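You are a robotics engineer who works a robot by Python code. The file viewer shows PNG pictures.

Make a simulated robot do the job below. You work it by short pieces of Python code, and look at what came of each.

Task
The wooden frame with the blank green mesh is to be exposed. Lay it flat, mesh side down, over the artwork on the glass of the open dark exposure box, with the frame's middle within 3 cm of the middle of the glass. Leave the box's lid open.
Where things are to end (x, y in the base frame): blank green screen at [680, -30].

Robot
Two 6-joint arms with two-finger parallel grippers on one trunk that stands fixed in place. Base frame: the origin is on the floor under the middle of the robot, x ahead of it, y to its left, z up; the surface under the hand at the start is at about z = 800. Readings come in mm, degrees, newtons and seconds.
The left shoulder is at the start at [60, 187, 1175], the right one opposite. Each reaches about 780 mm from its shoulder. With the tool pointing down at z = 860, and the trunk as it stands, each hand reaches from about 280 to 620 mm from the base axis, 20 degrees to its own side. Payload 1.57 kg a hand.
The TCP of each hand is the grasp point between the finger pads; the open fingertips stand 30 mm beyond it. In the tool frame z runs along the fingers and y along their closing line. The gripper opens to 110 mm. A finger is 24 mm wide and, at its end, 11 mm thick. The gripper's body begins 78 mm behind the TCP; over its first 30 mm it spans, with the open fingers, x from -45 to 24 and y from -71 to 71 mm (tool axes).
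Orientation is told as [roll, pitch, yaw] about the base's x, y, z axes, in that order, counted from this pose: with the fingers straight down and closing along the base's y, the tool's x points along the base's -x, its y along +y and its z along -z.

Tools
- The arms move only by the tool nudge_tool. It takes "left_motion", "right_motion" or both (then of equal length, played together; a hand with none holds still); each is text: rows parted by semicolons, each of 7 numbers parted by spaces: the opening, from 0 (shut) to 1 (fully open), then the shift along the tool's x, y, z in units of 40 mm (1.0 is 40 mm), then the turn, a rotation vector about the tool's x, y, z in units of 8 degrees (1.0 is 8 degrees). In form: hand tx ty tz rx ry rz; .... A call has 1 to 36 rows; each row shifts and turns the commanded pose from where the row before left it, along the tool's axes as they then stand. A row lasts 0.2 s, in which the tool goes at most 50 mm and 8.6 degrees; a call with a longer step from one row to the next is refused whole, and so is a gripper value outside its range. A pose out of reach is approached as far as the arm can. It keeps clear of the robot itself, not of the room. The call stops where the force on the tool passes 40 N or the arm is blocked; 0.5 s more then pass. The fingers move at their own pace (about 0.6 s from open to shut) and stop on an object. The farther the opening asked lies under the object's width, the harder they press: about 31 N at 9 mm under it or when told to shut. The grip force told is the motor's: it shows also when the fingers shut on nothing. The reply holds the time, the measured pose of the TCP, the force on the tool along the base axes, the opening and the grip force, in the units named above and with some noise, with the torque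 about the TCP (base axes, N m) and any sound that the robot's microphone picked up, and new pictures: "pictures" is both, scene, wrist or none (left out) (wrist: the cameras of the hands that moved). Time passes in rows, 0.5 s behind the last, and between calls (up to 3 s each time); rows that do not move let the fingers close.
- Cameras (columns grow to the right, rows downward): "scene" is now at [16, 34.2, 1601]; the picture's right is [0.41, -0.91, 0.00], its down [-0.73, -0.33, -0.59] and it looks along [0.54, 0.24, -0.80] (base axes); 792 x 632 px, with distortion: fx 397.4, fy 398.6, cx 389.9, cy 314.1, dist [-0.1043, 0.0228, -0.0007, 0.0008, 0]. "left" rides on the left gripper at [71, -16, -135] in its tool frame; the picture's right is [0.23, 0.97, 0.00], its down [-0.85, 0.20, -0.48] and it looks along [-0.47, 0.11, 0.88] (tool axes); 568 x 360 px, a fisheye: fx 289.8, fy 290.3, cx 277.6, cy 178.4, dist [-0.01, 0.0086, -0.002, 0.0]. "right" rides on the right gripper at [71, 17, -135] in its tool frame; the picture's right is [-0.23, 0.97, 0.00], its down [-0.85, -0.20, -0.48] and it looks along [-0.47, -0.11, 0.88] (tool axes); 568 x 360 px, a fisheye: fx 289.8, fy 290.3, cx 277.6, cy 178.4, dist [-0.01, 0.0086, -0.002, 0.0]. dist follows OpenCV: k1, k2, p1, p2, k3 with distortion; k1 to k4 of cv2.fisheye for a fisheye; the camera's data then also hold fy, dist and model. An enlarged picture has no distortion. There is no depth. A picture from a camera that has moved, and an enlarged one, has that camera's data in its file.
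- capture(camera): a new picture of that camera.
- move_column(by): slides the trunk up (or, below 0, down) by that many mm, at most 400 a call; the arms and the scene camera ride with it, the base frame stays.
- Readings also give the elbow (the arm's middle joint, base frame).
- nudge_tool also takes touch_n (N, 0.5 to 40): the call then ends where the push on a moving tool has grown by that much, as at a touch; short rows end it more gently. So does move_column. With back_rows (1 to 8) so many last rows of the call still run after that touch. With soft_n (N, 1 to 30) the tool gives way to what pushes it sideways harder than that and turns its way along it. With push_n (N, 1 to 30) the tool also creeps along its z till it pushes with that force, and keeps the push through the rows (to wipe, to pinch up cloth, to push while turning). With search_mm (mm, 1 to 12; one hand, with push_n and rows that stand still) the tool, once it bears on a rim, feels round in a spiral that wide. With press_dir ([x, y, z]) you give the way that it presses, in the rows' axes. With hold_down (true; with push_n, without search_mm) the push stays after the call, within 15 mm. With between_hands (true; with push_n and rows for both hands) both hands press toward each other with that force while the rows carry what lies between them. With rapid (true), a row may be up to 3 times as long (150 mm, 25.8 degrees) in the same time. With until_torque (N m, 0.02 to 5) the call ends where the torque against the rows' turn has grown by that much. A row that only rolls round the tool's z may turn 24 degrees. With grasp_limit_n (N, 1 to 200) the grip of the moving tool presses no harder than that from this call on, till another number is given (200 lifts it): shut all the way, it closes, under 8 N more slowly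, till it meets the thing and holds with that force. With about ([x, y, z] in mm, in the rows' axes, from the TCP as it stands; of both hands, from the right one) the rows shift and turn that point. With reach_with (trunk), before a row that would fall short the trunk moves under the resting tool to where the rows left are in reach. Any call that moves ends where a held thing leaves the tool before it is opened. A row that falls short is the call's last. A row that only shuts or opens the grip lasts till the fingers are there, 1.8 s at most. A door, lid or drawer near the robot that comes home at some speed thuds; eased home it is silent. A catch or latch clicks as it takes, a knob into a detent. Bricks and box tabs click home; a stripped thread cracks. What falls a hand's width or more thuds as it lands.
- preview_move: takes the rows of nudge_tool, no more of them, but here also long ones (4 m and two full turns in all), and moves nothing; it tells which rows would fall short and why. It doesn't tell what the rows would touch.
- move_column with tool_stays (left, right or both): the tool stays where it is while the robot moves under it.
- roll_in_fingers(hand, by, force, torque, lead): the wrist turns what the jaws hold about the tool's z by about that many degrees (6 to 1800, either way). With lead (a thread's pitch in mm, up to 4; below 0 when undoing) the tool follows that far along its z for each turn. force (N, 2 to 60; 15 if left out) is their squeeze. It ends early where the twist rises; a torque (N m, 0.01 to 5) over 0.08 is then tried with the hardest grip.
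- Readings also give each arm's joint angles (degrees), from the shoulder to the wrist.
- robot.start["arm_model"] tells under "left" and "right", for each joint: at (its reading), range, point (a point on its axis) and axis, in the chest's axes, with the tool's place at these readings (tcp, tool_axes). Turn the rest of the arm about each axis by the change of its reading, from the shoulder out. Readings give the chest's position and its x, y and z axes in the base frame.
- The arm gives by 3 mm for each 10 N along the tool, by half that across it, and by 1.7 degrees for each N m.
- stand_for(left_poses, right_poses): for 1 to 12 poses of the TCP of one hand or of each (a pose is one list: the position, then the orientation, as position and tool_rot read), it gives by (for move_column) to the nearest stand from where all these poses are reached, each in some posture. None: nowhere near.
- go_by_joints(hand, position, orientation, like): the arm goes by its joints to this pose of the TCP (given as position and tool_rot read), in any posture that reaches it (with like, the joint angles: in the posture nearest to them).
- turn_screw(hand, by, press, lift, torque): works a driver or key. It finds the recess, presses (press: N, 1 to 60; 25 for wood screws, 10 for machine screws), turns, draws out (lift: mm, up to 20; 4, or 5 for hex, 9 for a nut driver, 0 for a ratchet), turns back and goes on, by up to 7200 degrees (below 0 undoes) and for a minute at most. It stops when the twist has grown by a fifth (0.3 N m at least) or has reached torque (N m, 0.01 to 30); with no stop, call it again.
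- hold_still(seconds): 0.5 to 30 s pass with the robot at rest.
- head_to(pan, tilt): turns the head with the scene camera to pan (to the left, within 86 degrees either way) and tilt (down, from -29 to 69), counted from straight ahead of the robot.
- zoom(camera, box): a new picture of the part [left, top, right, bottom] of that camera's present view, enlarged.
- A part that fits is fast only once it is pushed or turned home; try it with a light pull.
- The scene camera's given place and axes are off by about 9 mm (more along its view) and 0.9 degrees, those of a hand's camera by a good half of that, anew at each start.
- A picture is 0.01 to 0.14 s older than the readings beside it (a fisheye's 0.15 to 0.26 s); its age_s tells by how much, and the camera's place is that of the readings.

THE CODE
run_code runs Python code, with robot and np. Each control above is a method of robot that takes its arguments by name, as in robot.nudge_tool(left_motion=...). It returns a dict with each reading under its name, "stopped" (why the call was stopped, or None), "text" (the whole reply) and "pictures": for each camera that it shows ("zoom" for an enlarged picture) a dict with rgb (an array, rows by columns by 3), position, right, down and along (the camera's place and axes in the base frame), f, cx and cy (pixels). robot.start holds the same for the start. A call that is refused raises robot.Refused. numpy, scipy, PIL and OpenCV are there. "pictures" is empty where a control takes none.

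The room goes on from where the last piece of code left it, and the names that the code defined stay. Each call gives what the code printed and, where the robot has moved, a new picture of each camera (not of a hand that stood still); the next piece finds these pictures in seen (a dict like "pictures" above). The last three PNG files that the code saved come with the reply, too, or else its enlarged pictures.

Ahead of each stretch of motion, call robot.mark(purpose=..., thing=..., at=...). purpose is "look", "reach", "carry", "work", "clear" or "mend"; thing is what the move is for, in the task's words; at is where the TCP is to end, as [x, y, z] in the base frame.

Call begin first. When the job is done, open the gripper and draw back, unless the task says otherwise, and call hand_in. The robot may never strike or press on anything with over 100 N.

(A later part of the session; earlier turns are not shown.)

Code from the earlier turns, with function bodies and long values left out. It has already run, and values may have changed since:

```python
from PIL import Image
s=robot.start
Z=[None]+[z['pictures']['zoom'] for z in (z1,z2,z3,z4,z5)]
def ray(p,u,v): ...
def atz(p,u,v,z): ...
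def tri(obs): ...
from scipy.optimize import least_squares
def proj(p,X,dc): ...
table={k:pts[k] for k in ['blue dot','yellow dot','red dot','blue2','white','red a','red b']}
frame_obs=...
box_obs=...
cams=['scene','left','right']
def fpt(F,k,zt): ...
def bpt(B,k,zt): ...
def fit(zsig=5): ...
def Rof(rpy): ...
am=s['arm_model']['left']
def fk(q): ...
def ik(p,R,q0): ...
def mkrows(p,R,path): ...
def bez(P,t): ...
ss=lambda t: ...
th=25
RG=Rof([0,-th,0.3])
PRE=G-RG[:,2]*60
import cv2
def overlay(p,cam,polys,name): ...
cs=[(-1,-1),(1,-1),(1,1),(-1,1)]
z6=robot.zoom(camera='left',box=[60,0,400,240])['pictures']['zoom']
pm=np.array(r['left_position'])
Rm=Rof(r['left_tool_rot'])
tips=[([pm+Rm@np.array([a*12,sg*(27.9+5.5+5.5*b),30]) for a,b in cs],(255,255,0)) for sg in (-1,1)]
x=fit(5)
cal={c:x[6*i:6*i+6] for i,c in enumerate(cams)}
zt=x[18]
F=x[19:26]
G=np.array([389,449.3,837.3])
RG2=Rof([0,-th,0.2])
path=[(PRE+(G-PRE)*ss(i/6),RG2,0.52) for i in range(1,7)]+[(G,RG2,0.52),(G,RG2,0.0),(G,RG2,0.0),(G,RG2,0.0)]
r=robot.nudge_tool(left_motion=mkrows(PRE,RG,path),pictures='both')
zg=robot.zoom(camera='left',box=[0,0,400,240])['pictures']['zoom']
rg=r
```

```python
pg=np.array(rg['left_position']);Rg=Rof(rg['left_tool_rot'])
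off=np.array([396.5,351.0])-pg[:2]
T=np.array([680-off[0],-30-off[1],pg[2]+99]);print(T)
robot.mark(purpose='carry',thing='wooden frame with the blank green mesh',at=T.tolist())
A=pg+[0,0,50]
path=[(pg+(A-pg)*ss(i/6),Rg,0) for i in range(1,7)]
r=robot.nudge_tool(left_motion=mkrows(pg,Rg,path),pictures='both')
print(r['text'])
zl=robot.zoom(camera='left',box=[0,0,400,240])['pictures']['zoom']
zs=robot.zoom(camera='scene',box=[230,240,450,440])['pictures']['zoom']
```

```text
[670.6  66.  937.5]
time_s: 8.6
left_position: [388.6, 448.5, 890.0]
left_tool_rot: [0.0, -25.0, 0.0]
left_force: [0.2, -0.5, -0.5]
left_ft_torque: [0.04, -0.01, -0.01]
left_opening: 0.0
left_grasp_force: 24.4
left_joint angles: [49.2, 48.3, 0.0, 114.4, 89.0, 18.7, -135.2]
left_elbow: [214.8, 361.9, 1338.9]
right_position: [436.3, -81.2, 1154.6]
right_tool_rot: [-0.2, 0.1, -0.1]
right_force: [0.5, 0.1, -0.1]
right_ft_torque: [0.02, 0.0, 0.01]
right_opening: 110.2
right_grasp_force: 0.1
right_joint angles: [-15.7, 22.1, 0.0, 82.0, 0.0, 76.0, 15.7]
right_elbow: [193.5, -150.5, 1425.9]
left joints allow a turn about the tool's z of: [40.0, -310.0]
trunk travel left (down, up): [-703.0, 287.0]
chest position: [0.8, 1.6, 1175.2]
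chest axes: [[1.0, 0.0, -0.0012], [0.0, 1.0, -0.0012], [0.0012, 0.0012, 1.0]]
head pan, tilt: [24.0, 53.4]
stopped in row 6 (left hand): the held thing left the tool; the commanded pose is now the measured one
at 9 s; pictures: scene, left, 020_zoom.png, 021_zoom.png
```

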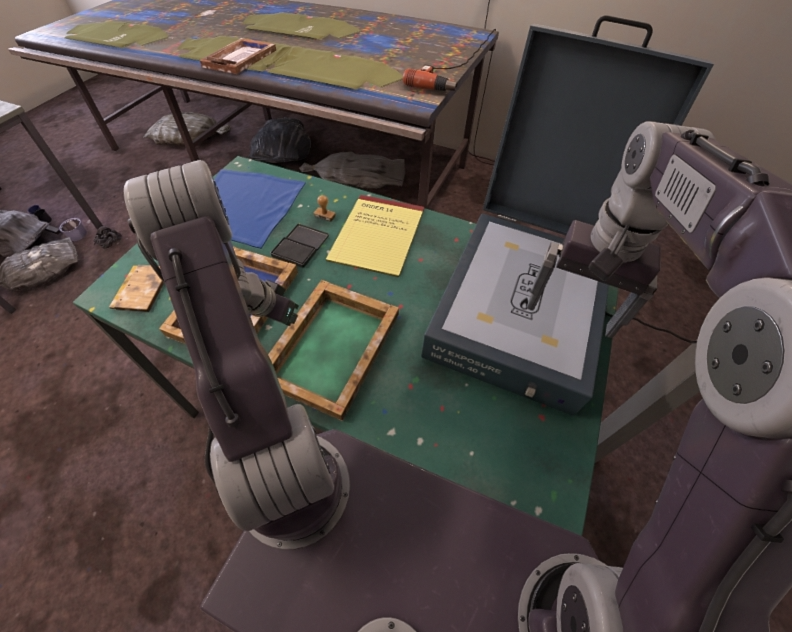

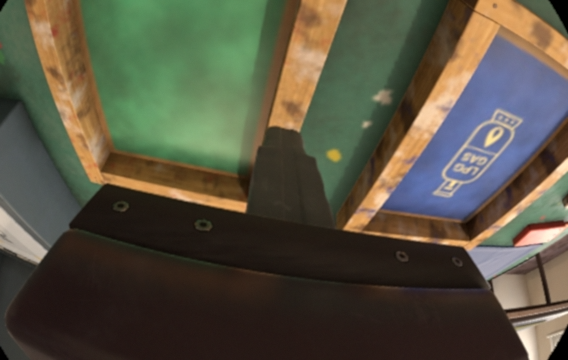

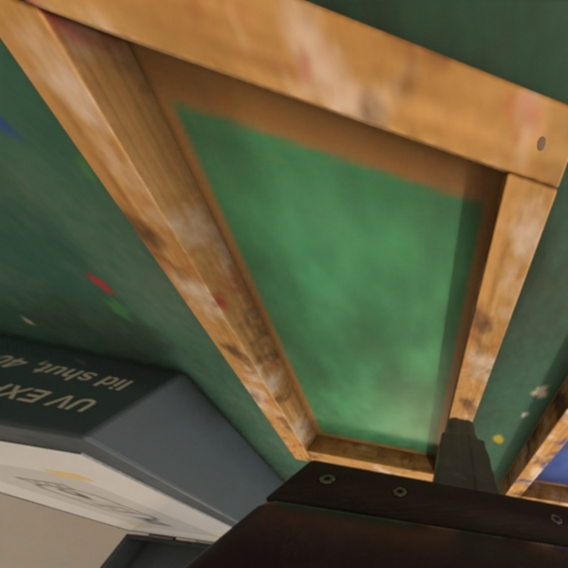

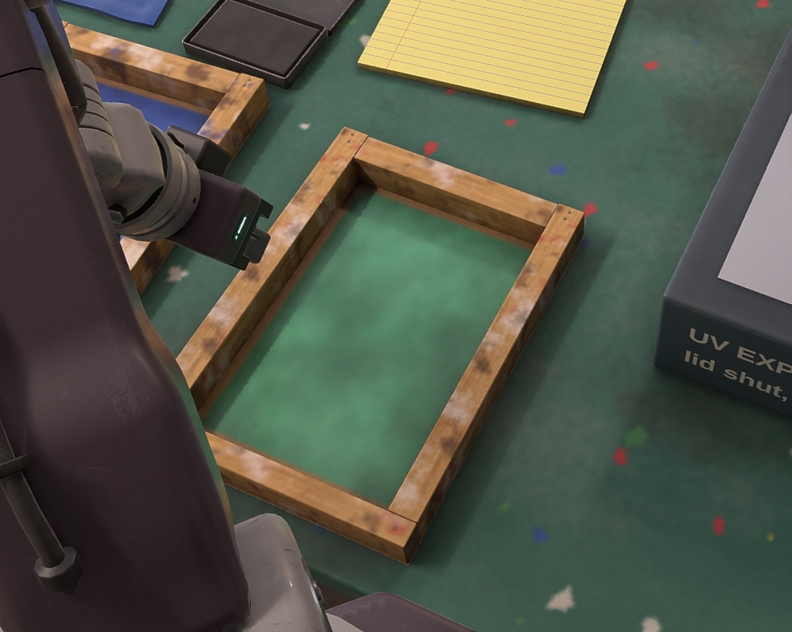

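```python
rl=r
for zz in (831,826):
    print('bar width',np.linalg.norm(atz(z6,1004/2,185/2,zz)-atz(z6,877/2,147/2,zz)),'short bar',np.linalg.norm(atz(z6,1004/2,185/2,zz)-atz(z6,1059/2,36/2,zz)))
def atzc(p,cam,u,v,z):
    so=least_squares(lambda a:proj(p,np.array([a[0],a[1],z]),cal[cam])-[u,v],atz(p,u,v,z)[:2]);return so.x
for a,b in (((372,546),(404,546)),((564,192),(584,212)),((311,101),(345,127))):
    print(atzc(Z[1],'scene',*a,831),atzc(zs,'scene',*b,831))
za=robot.zoom(camera='right',box=[480,0,568,90])['pictures']['zoom']
zb=robot.zoom(camera='scene',box=[510,220,670,350])['pictures']['zoom']
zc=robot.zoom(camera='right',box=[340,90,520,250])['pictures']['zoom']
pr=np.array(r['right_position']);Rr=Rof(r['right_tool_rot'])
pads=[([pr+Rr@np.array([a*12,sg*55,30*b]) for a,b in cs],(255,255,0)) for sg in (-1,1)]
overlay(zb,'scene',pads,'ov2.png');overlay(zc,'right',pads,'ov3.png')
pm=np.array(r['left_position']);Rm=Rof(r['left_tool_rot'])
overlay(za,'right',[([pm+Rm@np.array([a*12,-11,30*b]) for a,b in cs],(255,255,0))],'ov4.png')
```

```text
bar width 22.47489891376694 short bar 17.453000740086676
bar width 23.197100035674623 short bar 18.01382981271158
[247.3 243.3] [248.7 246. ]
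[551.6 244. ] [552.3 248. ]
[551.2 462.4] [550.9 465.8]
at 9 s; pictures: ov2.png, ov3.png, ov4.png
```

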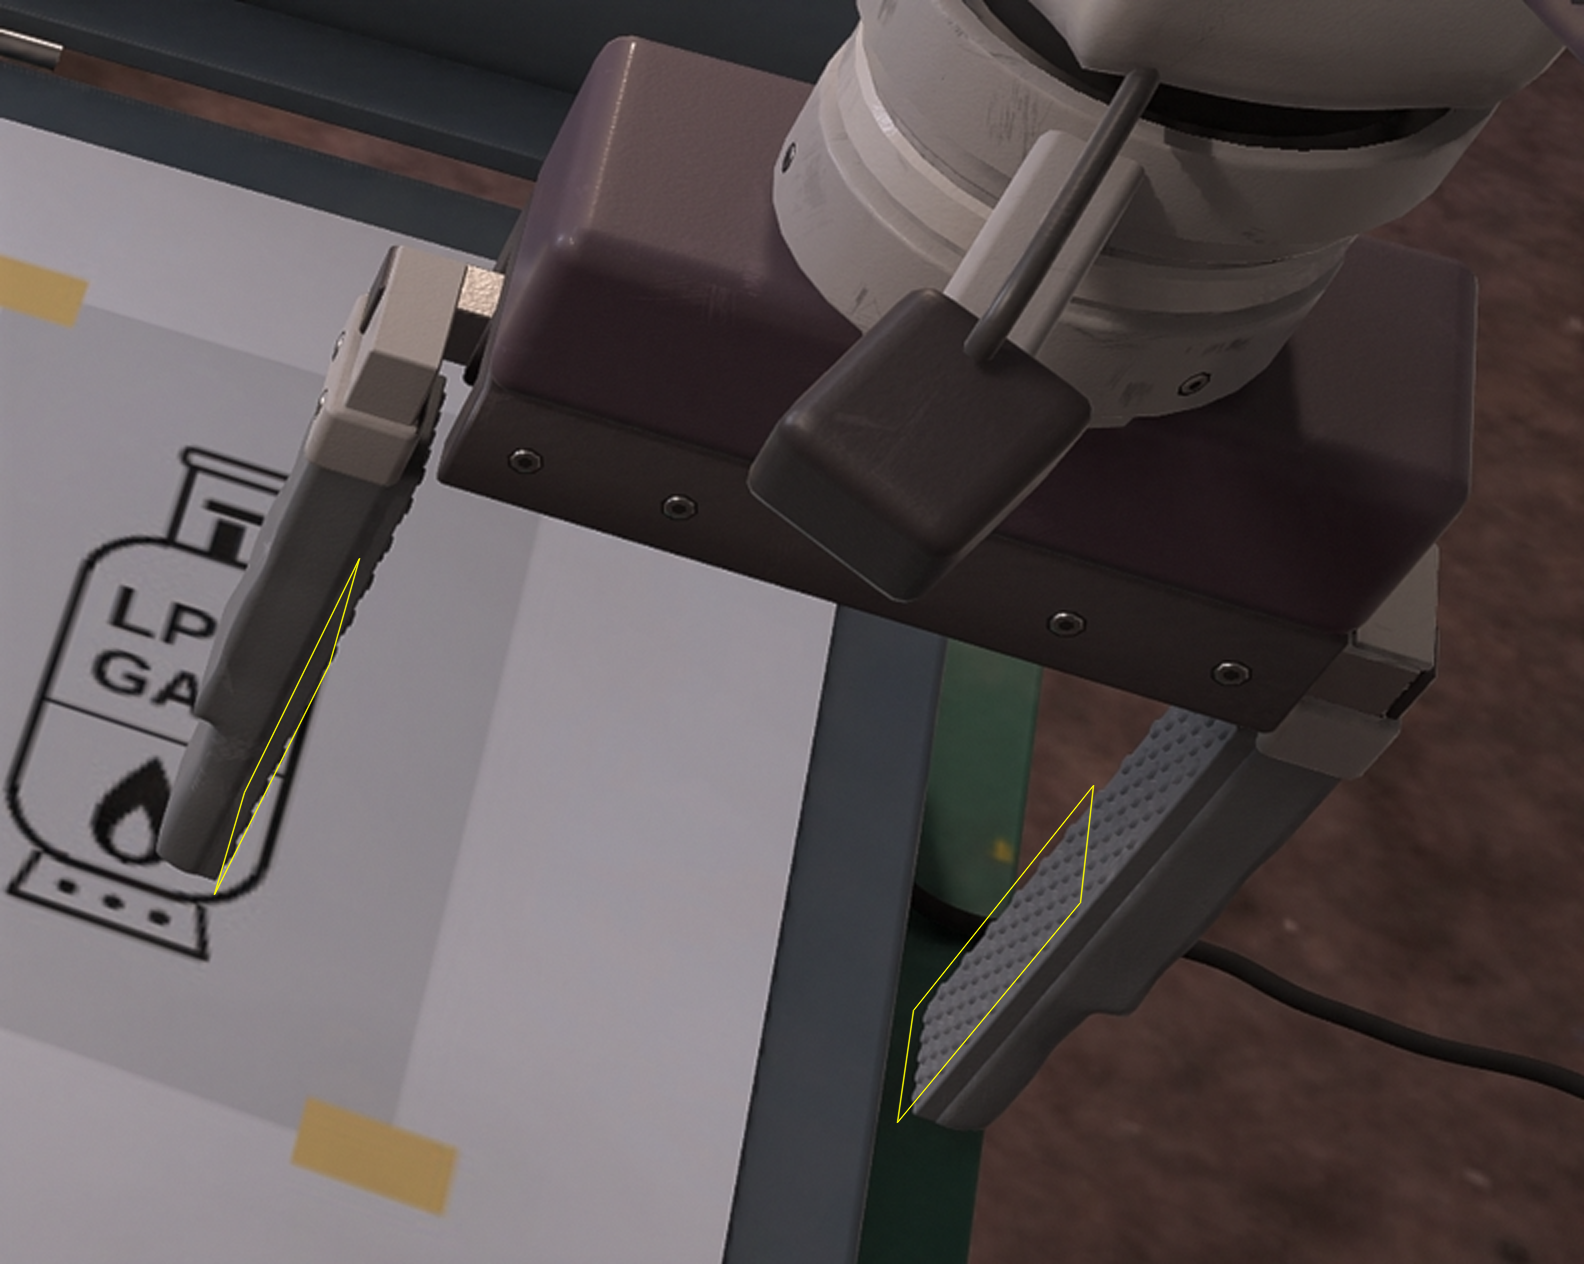

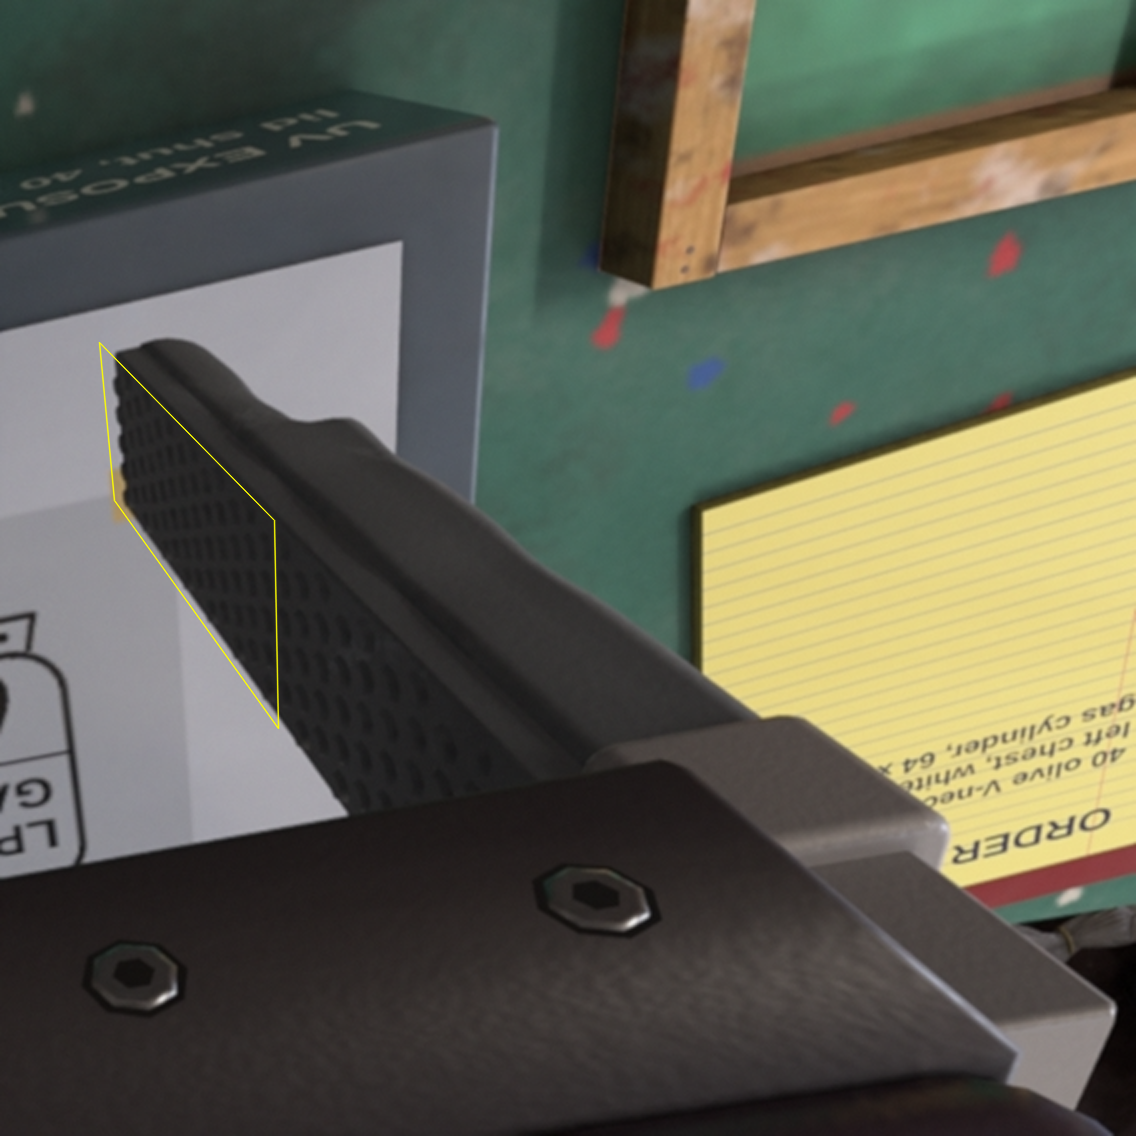

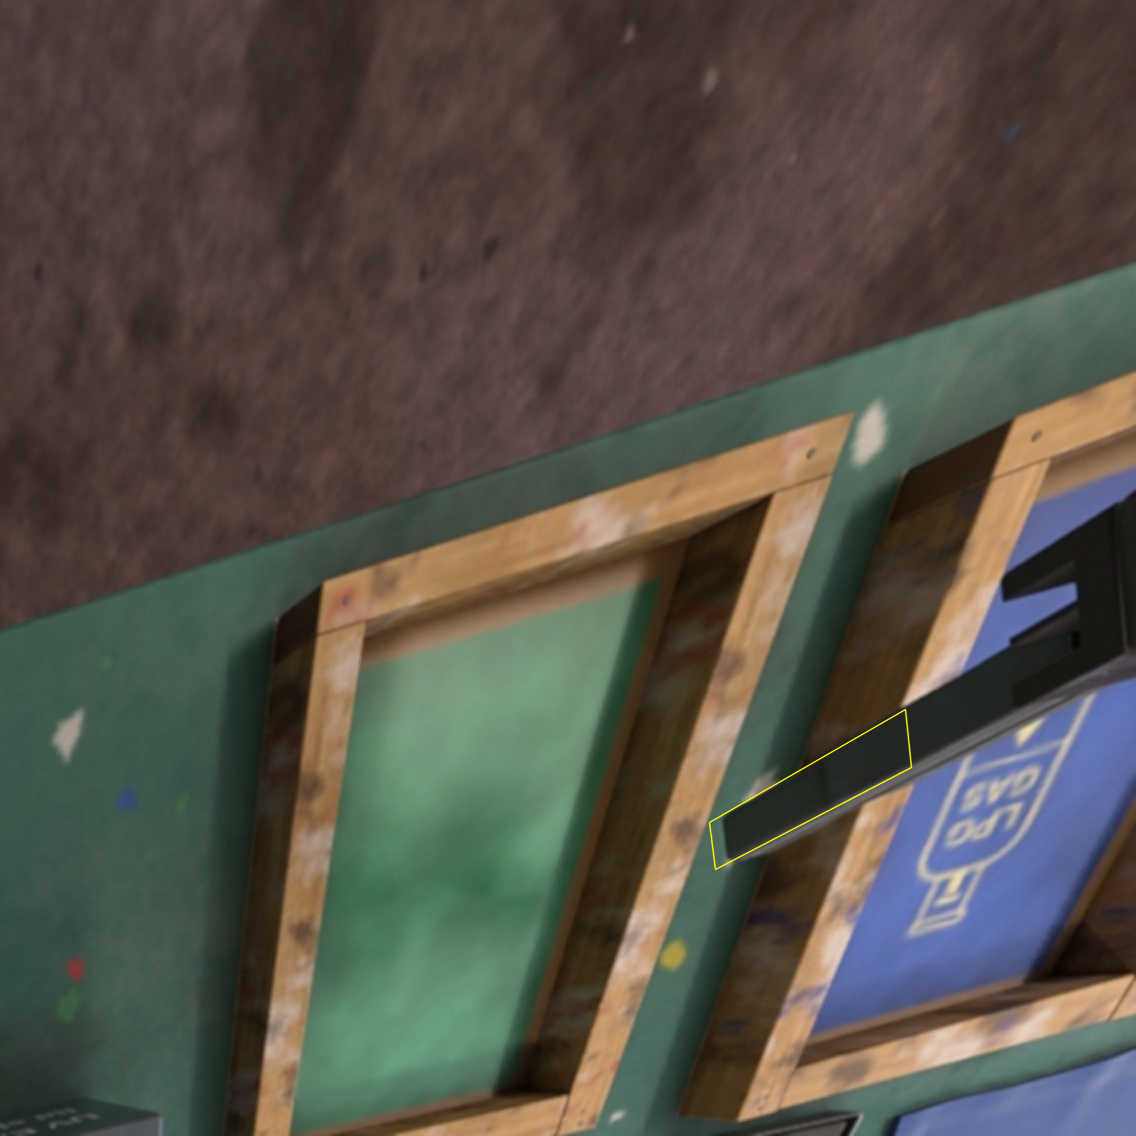

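```python
for p_,c_ in ((zg,'left'),(zl,'left'),(zs,'scene'),(za,'right'),(zb,'scene'),(zc,'right')): p_['cam']=c_
def fpt(F,k,zt):
    cx,cy,yaw,L,W,H,bw,bs=F;t,a,b=k
    l,w=(L/2,W/2) if t in 'ob' else (L/2-bs,W/2-bw)
    c,s_=np.cos(np.radians(yaw)),np.sin(np.radians(yaw))
    return np.array([cx+c*a*l-s_*b*w,cy+s_*a*l+c*b*w,zt+{'b':0,'m':1}.get(t,H)])
frame_obs[('m',1,-1)]=[(z6,351/2,755/2)]
frame2={('o',-1,-1):[(zs,404,546),(za,324/2,581/2)],('o',1,-1):[(zs,584,212),(zc,651/2,288/2)],('o',1,1):[(zs,345,127),(za,596/2,1126/2)],('o',-1,1):[(za,854/2,413/2)],
('i',-1,1):[(zl,508,173),(za,774/2,493/2)],('i',-1,-1):[(zl,46,13),(za,365/2,621/2),(zs,389,510)],('b',-1,-1):[(za,278/2,618/2),(zs,408,564)],('b',1,-1):[(zc,601/2,269/2)]}
table['yellow dot']+= [(zl,498,439),(za,674/2,955/2)]
table['white5']+=[(zl,540,392),(zg,549,428),(zs,177,273)]
table['red c']+=[(zl,99,284),(za,76/2,969/2)]
table['blue2']+=[(zc,705/2,374/2)]
box_obs[('g',-1,1)]+=[(zc,402/2,241/2),(zl,79,453)]
box_obs[('b',-1,1)]=[(zl,184,375),(zg,137,405),(zs,655,365)]
def bpt(B,k,zt):
    cx,cy,yaw,L,W,H,bw=B;t,a,b=k
    l,w=(L/2,W/2) if t=='g' else (L/2+bw,W/2+bw)
    c,s_=np.cos(np.radians(yaw)),np.sin(np.radians(yaw))
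    return np.array([cx+c*a*l-s_*b*w,cy+s_*a*l+c*b*w,zt+(0 if t=='b' else H)])
def fit2(zsig=5):
    tk=list(table);extra=[id(z6),id(zg),id(zl),id(Z[3]),id(za),id(zc),id(zs)]
    def res(x):
        dc={c:x[6*i:6*i+6] for i,c in enumerate(cams)};zt=x[18];F=x[19:27];B=x[27:34];F2=np.r_[x[34:37],F[3:]];E=x[37:79].reshape(-1,6);T=x[79:].reshape(-1,2)
        r=[dc['scene']/np.array([5,5,9,.55,.55,.55]),dc['left']/np.array([3,3,4,.3,.3,.3]),dc['right']/np.array([3,3,4,.3,.3,.3]),[(zt-800)/zsig],(E/np.array([.4,.4,.4,.07,.07,.07])).ravel()]
        def add(X,obs):
            for p,u,v in obs: r.append((proj(p,X,dc[p['cam']]+(E[extra.index(id(p))] if id(p) in extra else 0))-[u,v])/1.2)
        for k,t in zip(tk,T): add(np.array([*t,zt]),table[k])
        for k,o in frame_obs.items(): add(fpt(F,k,zt),o)
        for k,o in frame2.items(): add(fpt(F2,k,zt),o)
        for k,o in box_obs.items(): add(bpt(B,k,zt),o)
        return np.concatenate(r)
    x0=np.concatenate([np.zeros(18),[800],[396,350,0,300,214,31,23,20],[680,-30,0,380,300,100,28],[397,354,0],np.zeros(42)]+[tri(table[k])[0][:2] for k in tk])
    so=least_squares(res,x0,loss='soft_l1',f_scale=1.5,max_nfev=30)
    x=so.x;sd=np.sqrt(np.diag(np.linalg.inv(so.jac.T@so.jac)))
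    with np.printoptions(precision=2):
        print('cost',so.cost,len(so.fun),np.abs(so.fun).max());print(x[:18].reshape(3,6));print('zt',x[18],sd[18]);print('F',x[19:27],sd[19:27]);print('B',x[27:34],sd[27:34]);print('F2',x[34:37]);print(x[37:79].reshape(-1,6))
    return x
y=fit2(20)
im=Image.fromarray(rg['pictures']['left']['rgb']).crop((200,90,380,240)).resize((1080,900),Image.BICUBIC).point(lambda v:min(255,int(255*(v/255)**0.55)));im.save('grip.png')
```

```text
cost 77.59707252708428 283 4.168459047803784
[[  0.75   1.85 -13.03  -0.55   0.04  -0.37]
 [ -1.09   7.89  -1.36   0.22   0.1    0.38]
 [  1.05  -1.49   4.99  -0.18   0.12   0.18]]
zt 801.5340034434788 2.395330306893426
F [397.87 351.77   0.05 301.56 217.87  30.03  22.66  19.54] [2.27 2.34 0.2  1.42 1.03 0.52 0.32 0.34]
B [676.99 -29.12  -0.01 376.39 299.85  99.59  28.04] [2.57 2.77 0.22 2.94 1.6  1.02 0.44]
F2 [398.02 354.83   0.33]
[[-0.26  0.01 -0.27 -0.02 -0.02 -0.04]
 [ 0.22 -0.17  0.11  0.01  0.05  0.04]
 [ 0.07  0.22  0.06  0.01 -0.01  0.01]
 [-0.05  0.01  0.07  0.01 -0.02  0.01]
 [-0.15 -0.06  0.23 -0.04 -0.06 -0.08]
 [-0.13 -0.15  0.03  0.04 -0.02 -0.04]
 [-0.04  0.08  0.01 -0.05 -0.02  0.01]]
at 9 s; pictures: grip.png
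```

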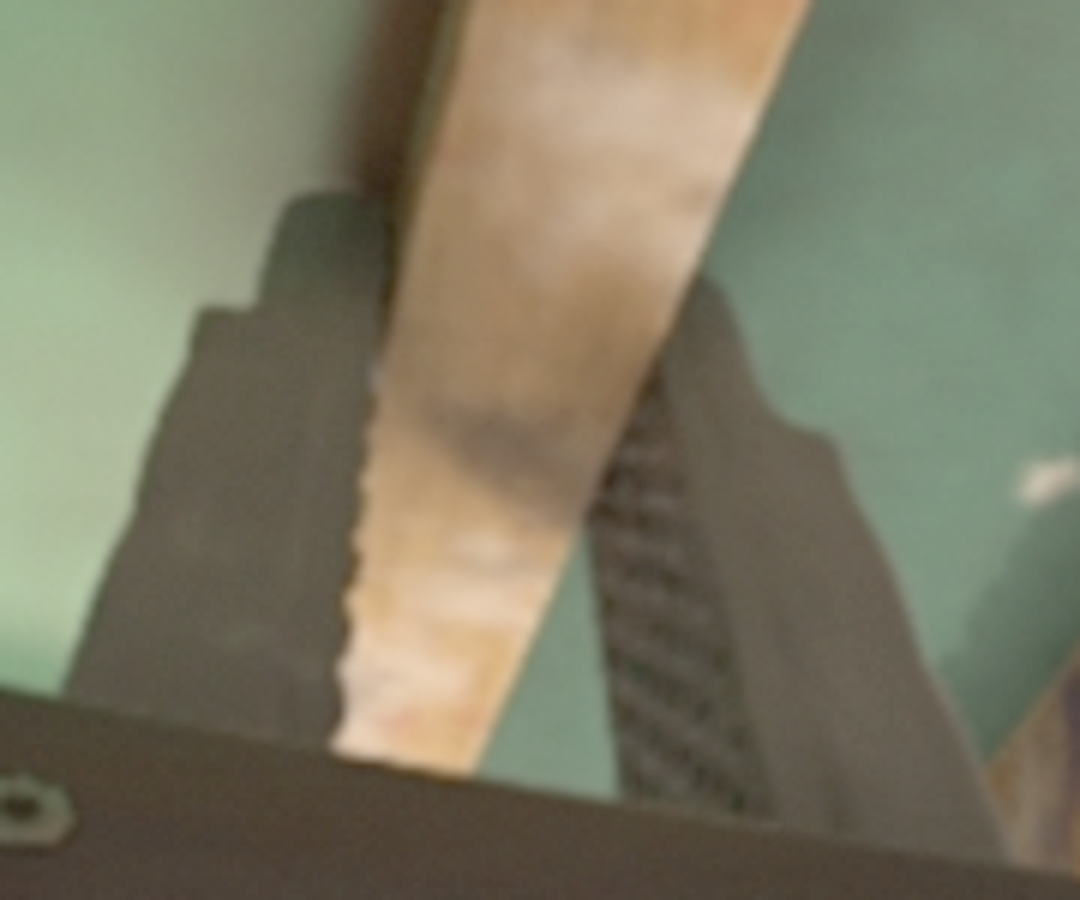

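```python
cal={c:y[6*i:6*i+6] for i,c in enumerate(cams)};zt=y[18];F=np.r_[y[34:37],y[22:27]];B=y[27:34]
def fkh(h,q):
    global am
    am=s['arm_model'][h];return fk(q)
def ikh(h,p,R,q0):
    global am
    am=s['arm_model'][h];return ik(p,R,q0)
Fc=np.array([395.5,352.0]);hw=97.5
RG=Rof([0,-25,0.3])
GL=np.array([Fc[0]-8-0.5,Fc[1]+hw,836.]);GR=np.array([Fc[0]-8+0.5,Fc[1]-hw,836.])
pl=np.array(rl['left_position']);Rl=Rof(rl['left_tool_rot']);pr=np.array(rl['right_position']);Rr=Rof(rl['right_tool_rot'])
PR=GR+[0,0,54]
N=18
pathR=[(bez([pr,pr+[-30,150,-30],PR+[0,-10,140],PR],ss(i/N)),Rof(np.array([0,-25,0.3])*ss(i/(N-2))),1-0.48*ss(i/(N-4))) for i in range(1,N+1)]
pathL=[(pl,Rl,0.52*ss(i/8)) for i in range(1,N+1)]
D=np.array([680-Fc[0],-30-Fc[1],100.])
ds=[np.zeros(3),np.array([0,0,30.])]+[bez([[0,0,30],[10,0,180],[160,-60,170],D+[-20,110,70],D+[0,0,70],D+[0,0,20]],ss(i/16)) for i in range(1,16)]+[D]
allL=pathL+[(GL+d,RG,0) for d in ds];allR=pathR+[(GR+d,RG,0) for d in ds]
ql=np.array(rl['left_joint angles']);qr=np.array(rl['right_joint angles'])
for a,b in zip(allL,allR):
    ql,c1=ikh('left',a[0],a[1],ql);qr,c2=ikh('right',b[0],b[1],qr)
    print(b[0],qr,ql,round(c1+c2,1))
print(robot.preview_move(left_motion=mkrows(pl,Rl,allL),right_motion=mkrows(pr,Rr,allR))['text'])
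```

```text
[ 435.5  -77.2 1153.8] [-16.4  22.1  -0.   82.3  -0.1  75.3  16.4] [  49.2   48.5    0.   113.6   87.2   18.7 -133.4] 0.0
[ 433.3  -65.7 1151.3] [-18.3  21.8   0.   83.4  -0.3  73.8  18.3] [  49.2   48.5    0.   113.6   87.2   18.7 -133.4] 0.0
[ 429.8  -47.5 1146.9] [-21.2  21.5   0.   84.8  -0.9  71.5  21.5] [  49.2   48.5    0.   113.6   87.2   18.7 -133.4] 0.0
[ 425.5  -23.6 1140.2] [-25.2  21.6   0.   86.3  -1.8  68.5  25.7] [  49.2   48.5    0.   113.6   87.2   18.7 -133.4] 0.0
[ 420.6    5.1 1130.9] [-29.8  22.4   0.   87.4  -3.2  65.2  30.9] [  49.2   48.5    0.   113.6   87.2   18.7 -133.4] 0.0
[ 415.4   37.3 1118.6] [-34.9  24.1   0.   87.8  -5.1  61.7  37. ] [  49.2   48.5    0.   113.6   87.2   18.7 -133.4] 0.0
[ 410.3   71.5 1103.2] [-40.1  26.9   0.   87.3  -7.7  58.3  43.6] [  49.2   48.5    0.   113.6   87.2   18.7 -133.4] 0.0
[ 405.4  106.  1084.8] [-45.1  30.7   0.   85.7 -10.7  55.2  50.4] [  49.2   48.5    0.   113.6   87.2   18.7 -133.4] 0.0
[ 400.9  139.1 1063.5] [-49.5  35.3   0.   83.1 -14.1  52.6  57. ] [  49.2   48.5    0.   113.6   87.2   18.7 -133.4] 0.0
[ 397.1  169.4 1040.1] [-53.3  40.5   0.   79.8 -17.7  50.6  63.3] [  49.2   48.5    0.   113.6   87.2   18.7 -133.4] 0.0
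[ 394.   195.5 1015. ] [-56.4  46.    0.   76.1 -21.2  49.   68.9] [  49.2   48.5    0.   113.6   87.2   18.7 -133.4] 0.0
[391.6 216.6 989.4] [-58.8  51.3   0.   72.2 -24.5  47.8  73.8] [  49.2   48.5    0.   113.6   87.2   18.7 -133.4] 0.0
[389.9 232.4 964.2] [-60.6  56.4   0.   68.6 -27.4  46.7  77.9] [  49.2   48.5    0.   113.6   87.2   18.7 -133.4] 0.0
[388.9 243.2 940.8] [-61.8  60.8   0.   65.5 -29.8  45.8  81.1] [  49.2   48.5    0.   113.6   87.2   18.7 -133.4] 0.0
[388.3 249.6 920.4] [-62.6  64.5   0.   63.  -31.6  45.   83.4] [  49.2   48.5    0.   113.6   87.2   18.7 -133.4] 0.0
[388.1 252.9 904.2] [-62.9  67.3   0.   61.  -32.5  44.3  84.6] [  49.2   48.5    0.   113.6   87.2   18.7 -133.4] 0.0
[388.  254.2 893.7] [-62.9  69.1   0.   59.8 -32.7  43.9  85.1] [  49.2   48.5    0.   113.6   87.2   18.7 -133.4] 0.0
[388.  254.5 890. ] [-63.   69.7   0.   59.4 -32.9  43.8  85.3] [  49.2   48.5    0.   113.6   87.2   18.7 -133.4] 0.0
[388.  254.5 836. ] [-63.   78.4   0.   53.6 -34.6  41.3  87.7] [  49.4   58.5    0.   109.8  105.4   19.3 -152.6] 0.0
[388.  254.5 866. ] [-63.   73.4   0.   57.3 -33.8  42.4  86.6] [  49.4   52.9    0.   112.3   96.4   18.7 -143.1] 0.0
[388.7 254.4 874.2] [-62.9  72.1   0.   58.  -33.4  42.9  86. ] [  49.3   51.4   -0.   112.7   93.4   18.6 -139.8] 0.0
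[392.6 253.3 895.4] [-62.4  69.2   0.   59.2 -32.4  44.2  84.2] [  48.7   47.7   -0.   113.4   85.    18.5 -130.3] 0.0
[403.1 248.8 922.9] [-61.1  65.6   0.   60.  -30.9  45.9  80.9] [  46.9   43.2   -0.   113.4   73.    18.7 -115.9] 0.0
[423.3 237.3 950.1] [-58.4  62.3   0.   60.4 -29.2  47.3  76.3] [ 43.3  39.3  -0.  112.1  60.5  19.3 -99.2] 0.0
[453.9 215.4 972.6] [-54.1  59.5   0.   61.  -27.5  47.6  70.4] [ 37.5  36.9  -0.  109.4  48.8  19.8 -81.6] 0.0
[492.4 180.8 988.4] [-48.1  57.2   0.   62.  -25.6  46.4  63.3] [ 29.8  36.4  -0.  105.2  37.2  20.1 -62.6] 0.0
[534.7 134.1 997.7] [-40.8  55.6   0.   62.9 -23.1  44.3  54.7] [ 20.8  37.9  -0.   99.3  24.5  20.9 -41.8] 0.0
[ 575.6   79.1 1001.6] [-32.8  55.2   0.   62.8 -19.7  42.2  44.9] [ 11.8  41.2  -0.   91.4  12.3  23.3 -21.8] 0.0
[ 610.7   22.  1001.6] [-25.   56.    0.   61.1 -15.6  40.9  34.6] [ 3.7 46.  -0.  81.7  3.2 27.3 -5.9] 0.0
[637.4 -30.4 998.4] [-18.3  57.8   0.   58.3 -11.5  40.6  25.2] [-2.8 51.6 -0.  71.  -2.5 32.4  4.9] 0.0
[655.2 -72.5 992.7] [-13.1  59.9   0.   55.1  -8.2  40.8  17.9] [-7.6 57.2 -0.  60.7 -5.5 37.3 11.5] 0.0
[ 665.5 -101.6  984.6] [-9.6 62.   0.  52.7 -6.  40.7 13. ] [-10.7  62.1  -0.   52.4  -7.   41.1  15.3] 0.0
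[ 670.3 -118.3  975.2] [-7.7 63.6  0.  51.5 -4.8 40.1 10.4] [-12.4  65.7  -0.   47.1  -7.8  43.   17.3] 0.0
[ 672.1 -125.5  965.9] [-6.9 64.8  0.  51.2 -4.4 39.2  9.4] [-13.1  67.8  -0.   44.7  -8.2  43.3  18.2] 0.0
[ 672.5 -127.4  958.7] [-6.7 65.6  0.  51.1 -4.3 38.4  9.1] [-13.3  68.9  -0.   44.2  -8.4  42.9  18.5] 0.0
[ 672.5 -127.5  936. ] [-6.7 68.3  0.  50.9 -4.5 36.   9.4] [-13.3  71.5  -0.   43.9  -8.8  40.6  19.1] 0.0
every row is in reach
at 9 s; pictures: scene
```

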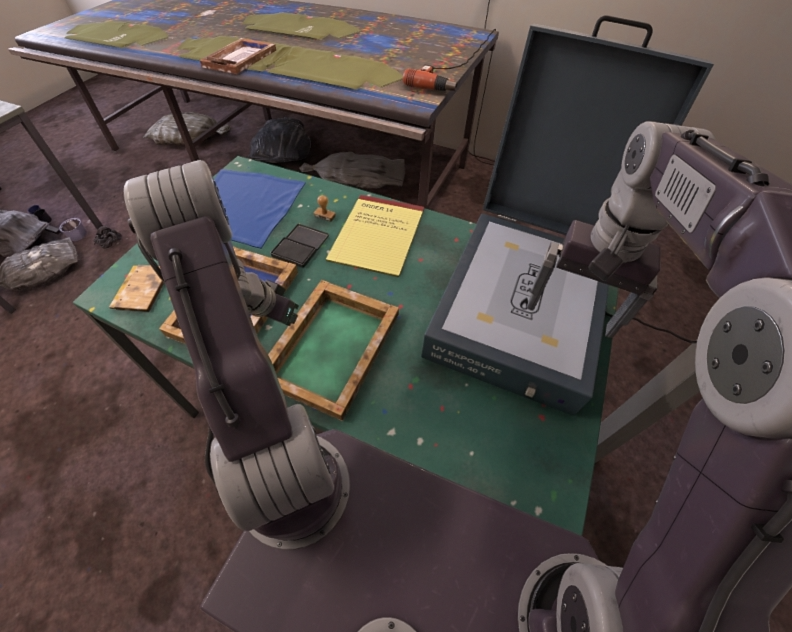

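```python
robot.mark(purpose='mend',thing='wooden frame with the blank green mesh',at=GR.tolist())
r=robot.nudge_tool(left_motion=mkrows(pl,Rl,pathL),right_motion=mkrows(pr,Rr,pathR),pictures='both')
print(r['text'])
z7=robot.zoom(camera='right',box=[160,0,500,240])['pictures']['zoom'];z7['cam']='right'
pm=np.array(r['right_position']);Rm=Rof(r['right_tool_rot'])
tips=[([pm+Rm@np.array([a*12,sg*(r['right_opening']/2+5.5+5.5*b),30]) for a,b in cs],(255,255,0)) for sg in (-1,1)]
overlay(z7,'right',[([fpt(F,(t,*c),zt) for c in cs],col) for t,col in (('o',(255,0,0)),('i',(255,0,0)),('m',(0,0,255)))]+tips,'ov5.png')
```

```text
time_s: 13.1
left_position: [388.6, 448.9, 890.0]
left_tool_rot: [-0.2, -24.9, 0.3]
left_force: [-0.2, 1.0, -0.2]
left_ft_torque: [0.01, 0.0, 0.01]
left_opening: 57.6
left_grasp_force: 0.0
left_joint angles: [49.1, 48.2, 0.0, 114.3, 88.3, 18.6, -134.4]
left_elbow: [212.9, 362.6, 1342.3]
right_position: [387.1, 254.7, 892.1]
right_tool_rot: [0.1, -25.1, 0.3]
right_force: [-0.1, 0.2, -0.3]
right_ft_torque: [0.0, -0.02, 0.0]
right_opening: 56.9
right_grasp_force: 0.0
right_joint angles: [-63.0, 68.4, 0.0, 61.5, -33.5, 42.8, 86.2]
right_elbow: [189.0, 59.5, 1249.0]
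left joints allow a turn about the tool's z of: [40.0, -310.0]
right joints allow a turn about the tool's z of: [80.0, -250.0]
trunk travel left (down, up): [-703.0, 287.0]
chest position: [-0.3, 2.3, 1174.0]
chest axes: [[1.0, 0.0, -0.0009], [0.0, 1.0, -0.0023], [0.0009, 0.0023, 1.0]]
head pan, tilt: [24.0, 53.4]
at 13 s; pictures: scene, right, left, ov5.png
```

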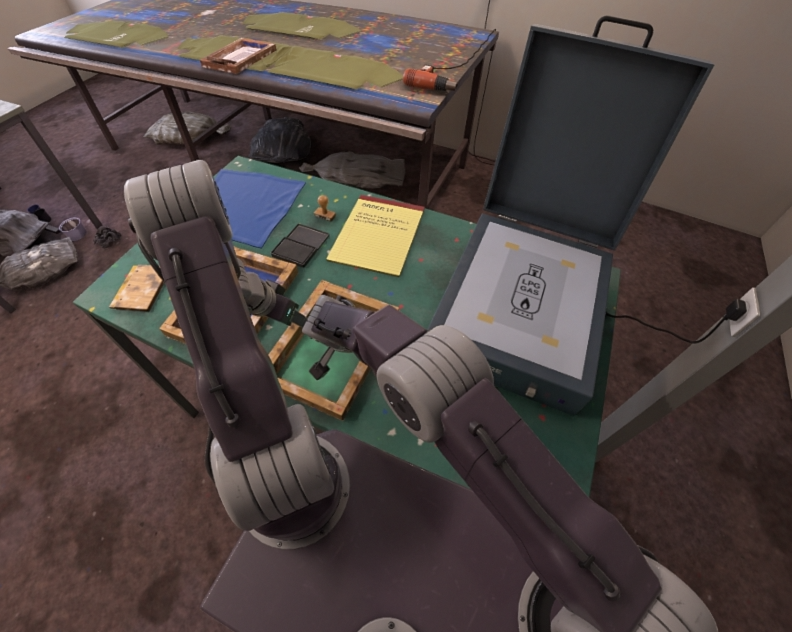

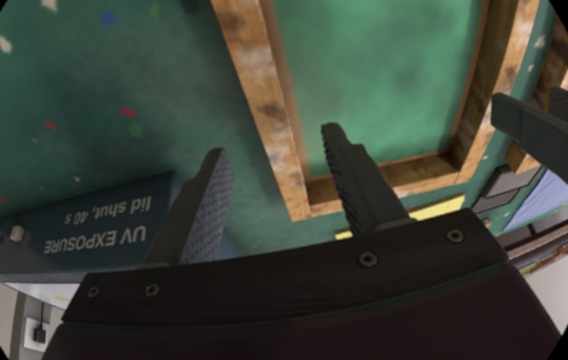

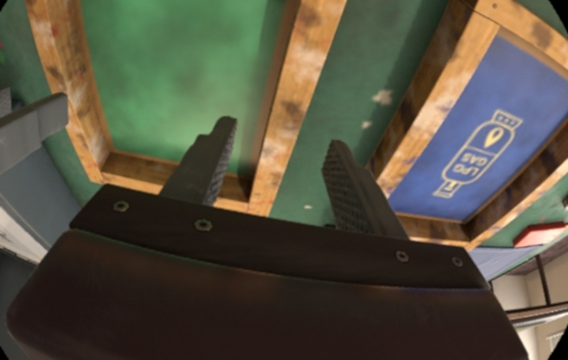

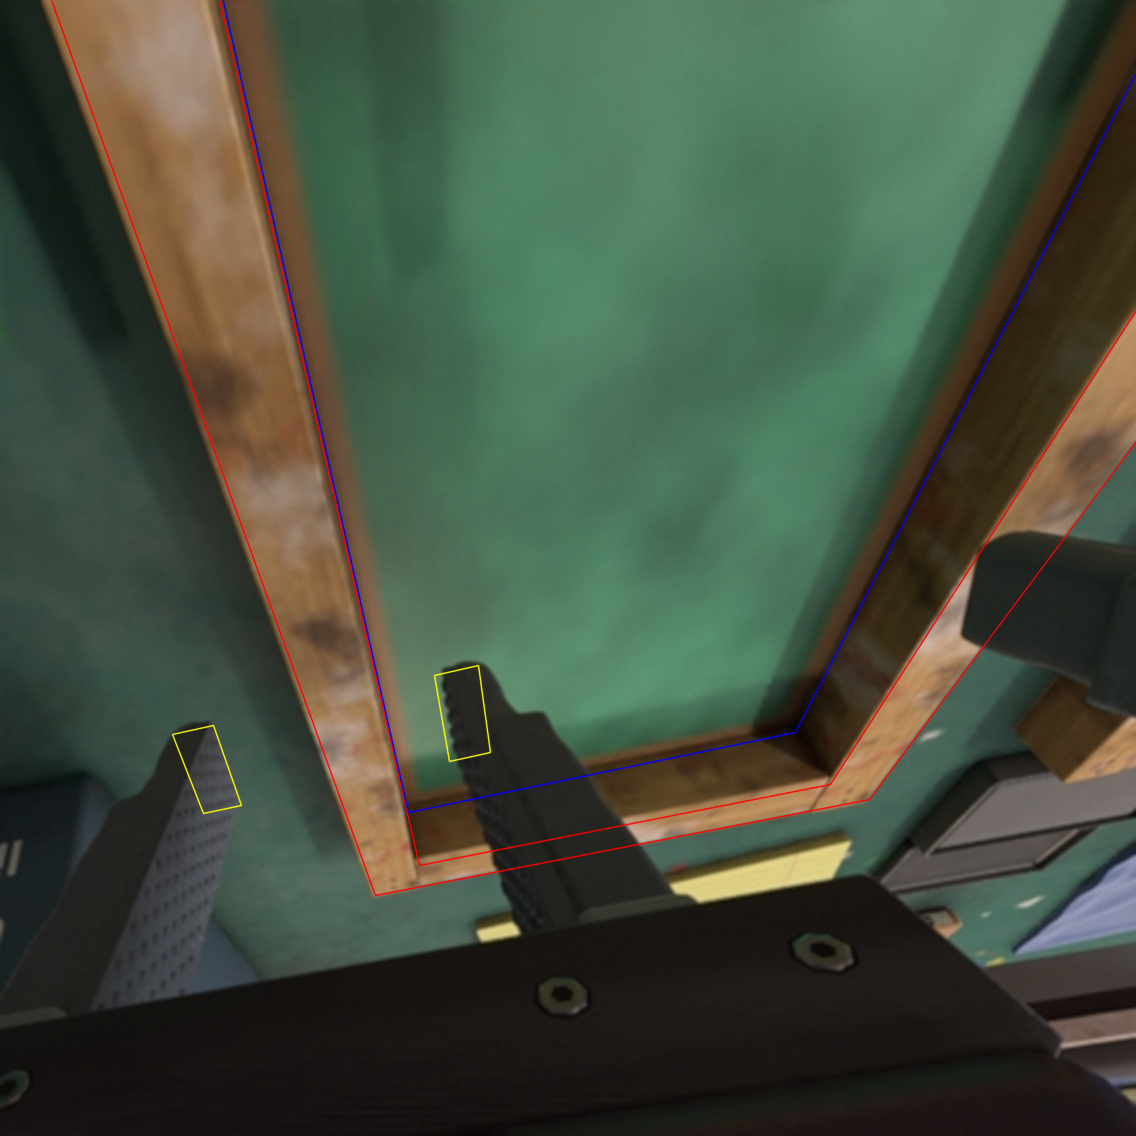

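```python
GL=np.array([388.7,450.5,835.0]);GR=np.array([389.7,255.0,834.5])
def brief(r):
    for h in ('left','right'):
        print(h,r[h+'_position'],r[h+'_tool_rot'],'F',r.get(h+'_mean force',r[h+'_force']),'T',r[h+'_ft_torque'],'open',r[h+'_opening'],r[h+'_grasp_force'])
    print('stopped',r['stopped'],[l for l in r['text'].split('\n') if 'sound' in l or 'heard' in l])
n=7
pL=[(pl+(GL-pl)*ss(i/n),RG,0.52) for i in range(1,n+1)];pR=[(PR+(GR-PR)*ss(i/n),RG,0.52) for i in range(1,n+1)]
robot.mark(purpose='reach',thing='wooden frame with the blank green mesh',at=GR.tolist())
r=robot.nudge_tool(left_motion=mkrows(pl,Rl,pL),right_motion=mkrows(PR,RG,pR),touch_n=4)
brief(r)
if not r['stopped']:
    rows='; '.join(['0 0 0 0 0 0 0']*3)
    r=robot.nudge_tool(left_motion=rows,right_motion=rows,pictures='both');brief(r)
rg2=r
```

```text
left [388.0, 450.1, 834.4] [-0.2, -24.9, 0.3] F [0.3, 0.4, 0.8] T [0.02, 0.01, 0.03] open 57.6 0.1
right [388.6, 254.5, 837.4] [0.1, -25.0, 0.3] F [0.2, -0.1, 0.9] T [-0.01, 0.01, -0.01] open 56.9 0.1
stopped None []
left [387.9, 449.8, 834.5] [-0.2, -25.1, 0.3] F [-0.14, -1.56, 0.75] T [-0.15, 0.26, -0.07] open 23.4 30.9
right [388.6, 254.7, 837.4] [0.1, -24.8, 0.3] F [0.51, 1.9, 0.19] T [-0.06, 0.11, 0.08] open 22.2 30.7
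stopped None []
at 17 s; pictures: scene, right, left
```

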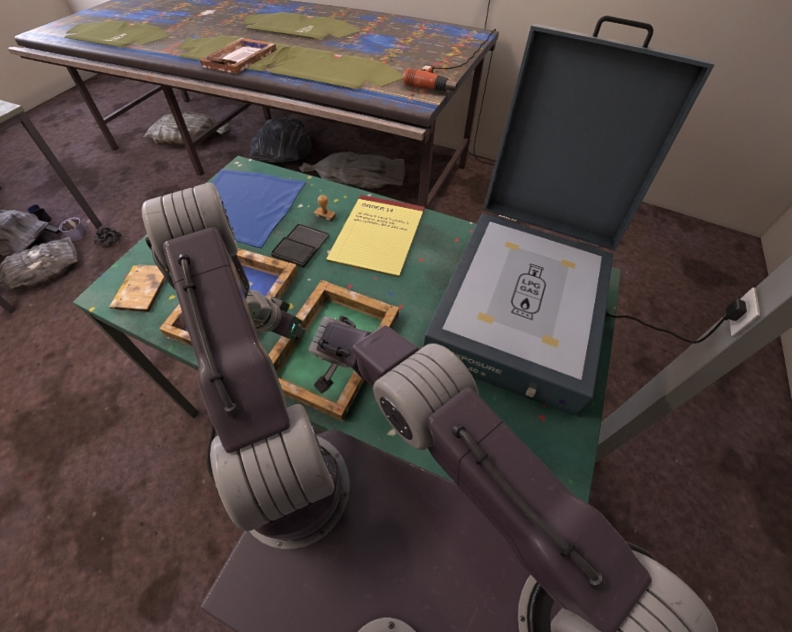

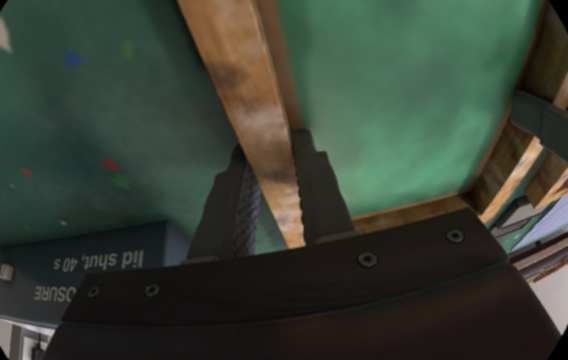

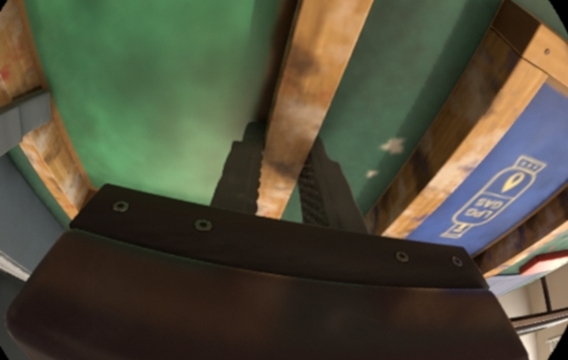

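```python
Fc=np.array([397.0,353.0]);D=np.array([679-Fc[0],-29.5-Fc[1],100.])
zg2=robot.zoom(camera='right',box=[400,40,568,220])['pictures']['zoom']
robot.mark(purpose='carry',thing='wooden frame with the blank green mesh',at=(GR+D).tolist())
def both(d0,ds,g=0,**kw):
    rows=mkrows(np.array(d0,float),RG,[(d,RG,g) for d in ds])
    return robot.nudge_tool(left_motion=rows,right_motion=rows,**kw)
d1=np.array([0,0,25.])
r=both([0,0,0],[d1*ss(i/6) for i in range(1,7)]+[d1]*2,pictures='both');brief(r)
zl2=robot.zoom(camera='right',box=[400,40,568,220])['pictures']['zoom'];rl2=r
```

```text
left [387.0, 450.2, 860.1] [-0.3, -24.9, 0.5] F [0.63, -4.0, -2.04] T [-0.06, 0.22, 0.05] open 23.3 30.8
right [388.1, 254.4, 861.1] [0.0, -24.8, 0.5] F [-0.84, 3.92, -1.63] T [0.0, -0.15, 0.09] open 22.2 31.5
stopped None []
at 19 s; pictures: scene, right, left, 034_zoom.png, 036_zoom.png
```

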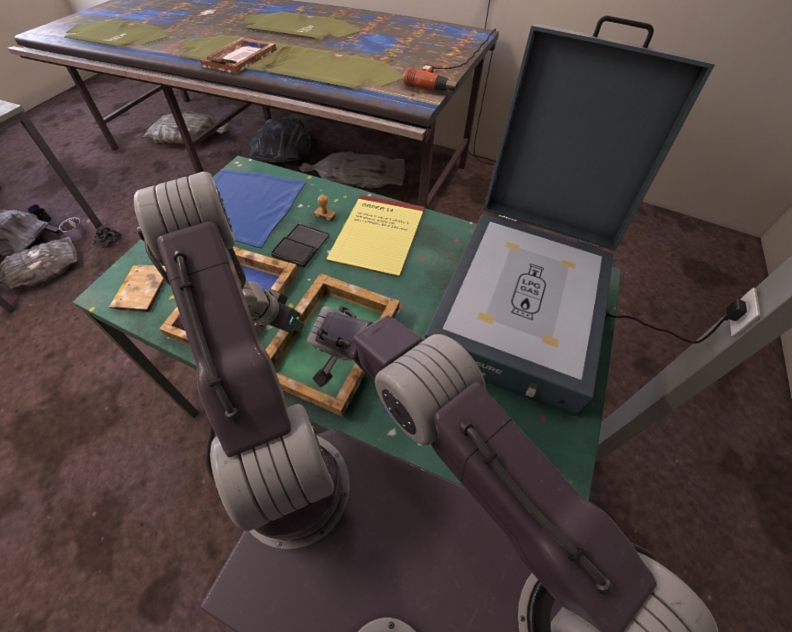

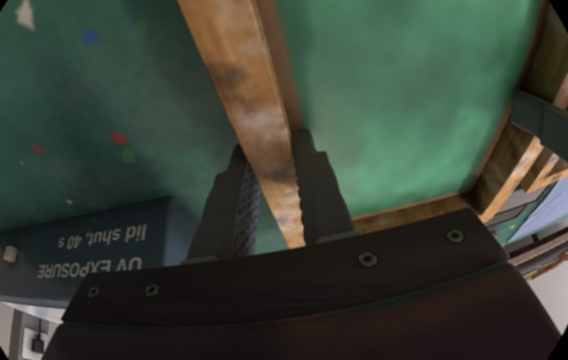

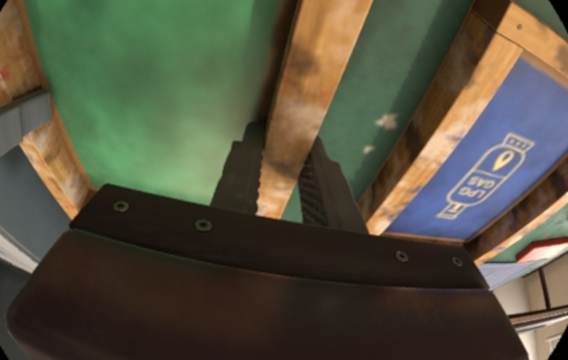

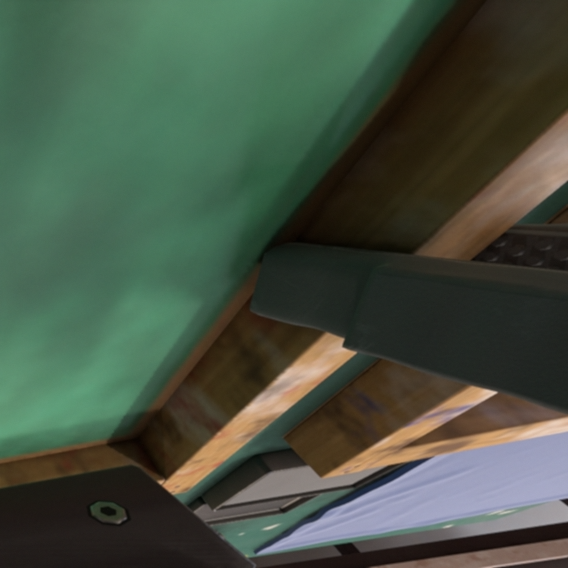

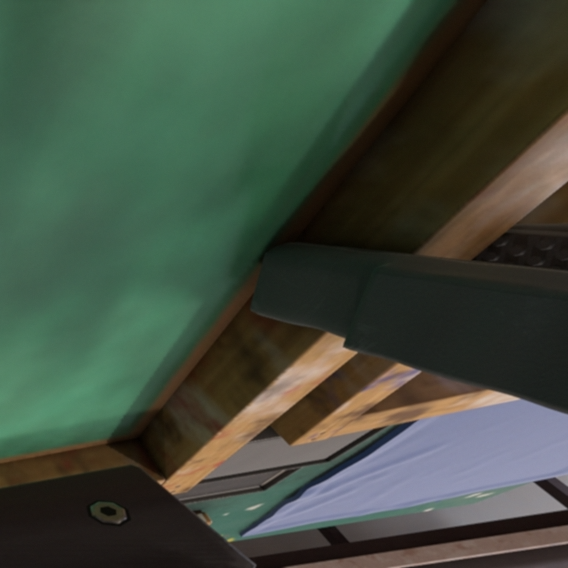

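```python
d2=D+[0,0,18]
n=32
ds=[bez([d1,[10,0,170],[165,-55,165],D+[-15,115,60],D+[0,0,60],d2],ss(i/n)) for i in range(1,n+1)]
print('max step',max(np.linalg.norm(b-a) for a,b in zip([d1]+ds,ds)),'min height near box',min(d[2] for d in ds if GR[1]+d[1]-30<165 and d[1]>-340))
rows=mkrows(d1,RG,[(d,RG,0) for d in ds])
pv=robot.preview_move(left_motion=rows,right_motion=rows)['text'];print(pv)
if 'every row is in reach' in pv:
    robot.mark(purpose='carry',thing='wooden frame with the blank green mesh',at=(GR+D).tolist())
    r=both(d1,ds,pictures='both');brief(r)
    z8=robot.zoom(camera='scene',box=[410,190,640,410])['pictures']['zoom']
```

```text
max step 34.44548628241314 min height near box 144.76822751357122
every row is in reach
left [670.6, 66.1, 952.2] [-0.2, -24.8, 0.5] F [1.5, -2.4, -1.9] T [-0.02, 0.13, 0.11] open 23.4 31.1
right [673.2, -128.8, 952.4] [0.1, -24.9, 0.4] F [-0.8, 2.1, -1.5] T [0.08, -0.03, 0.17] open 22.2 31.2
stopped None []
at 26 s; pictures: scene, right, left, 040_zoom.png
```

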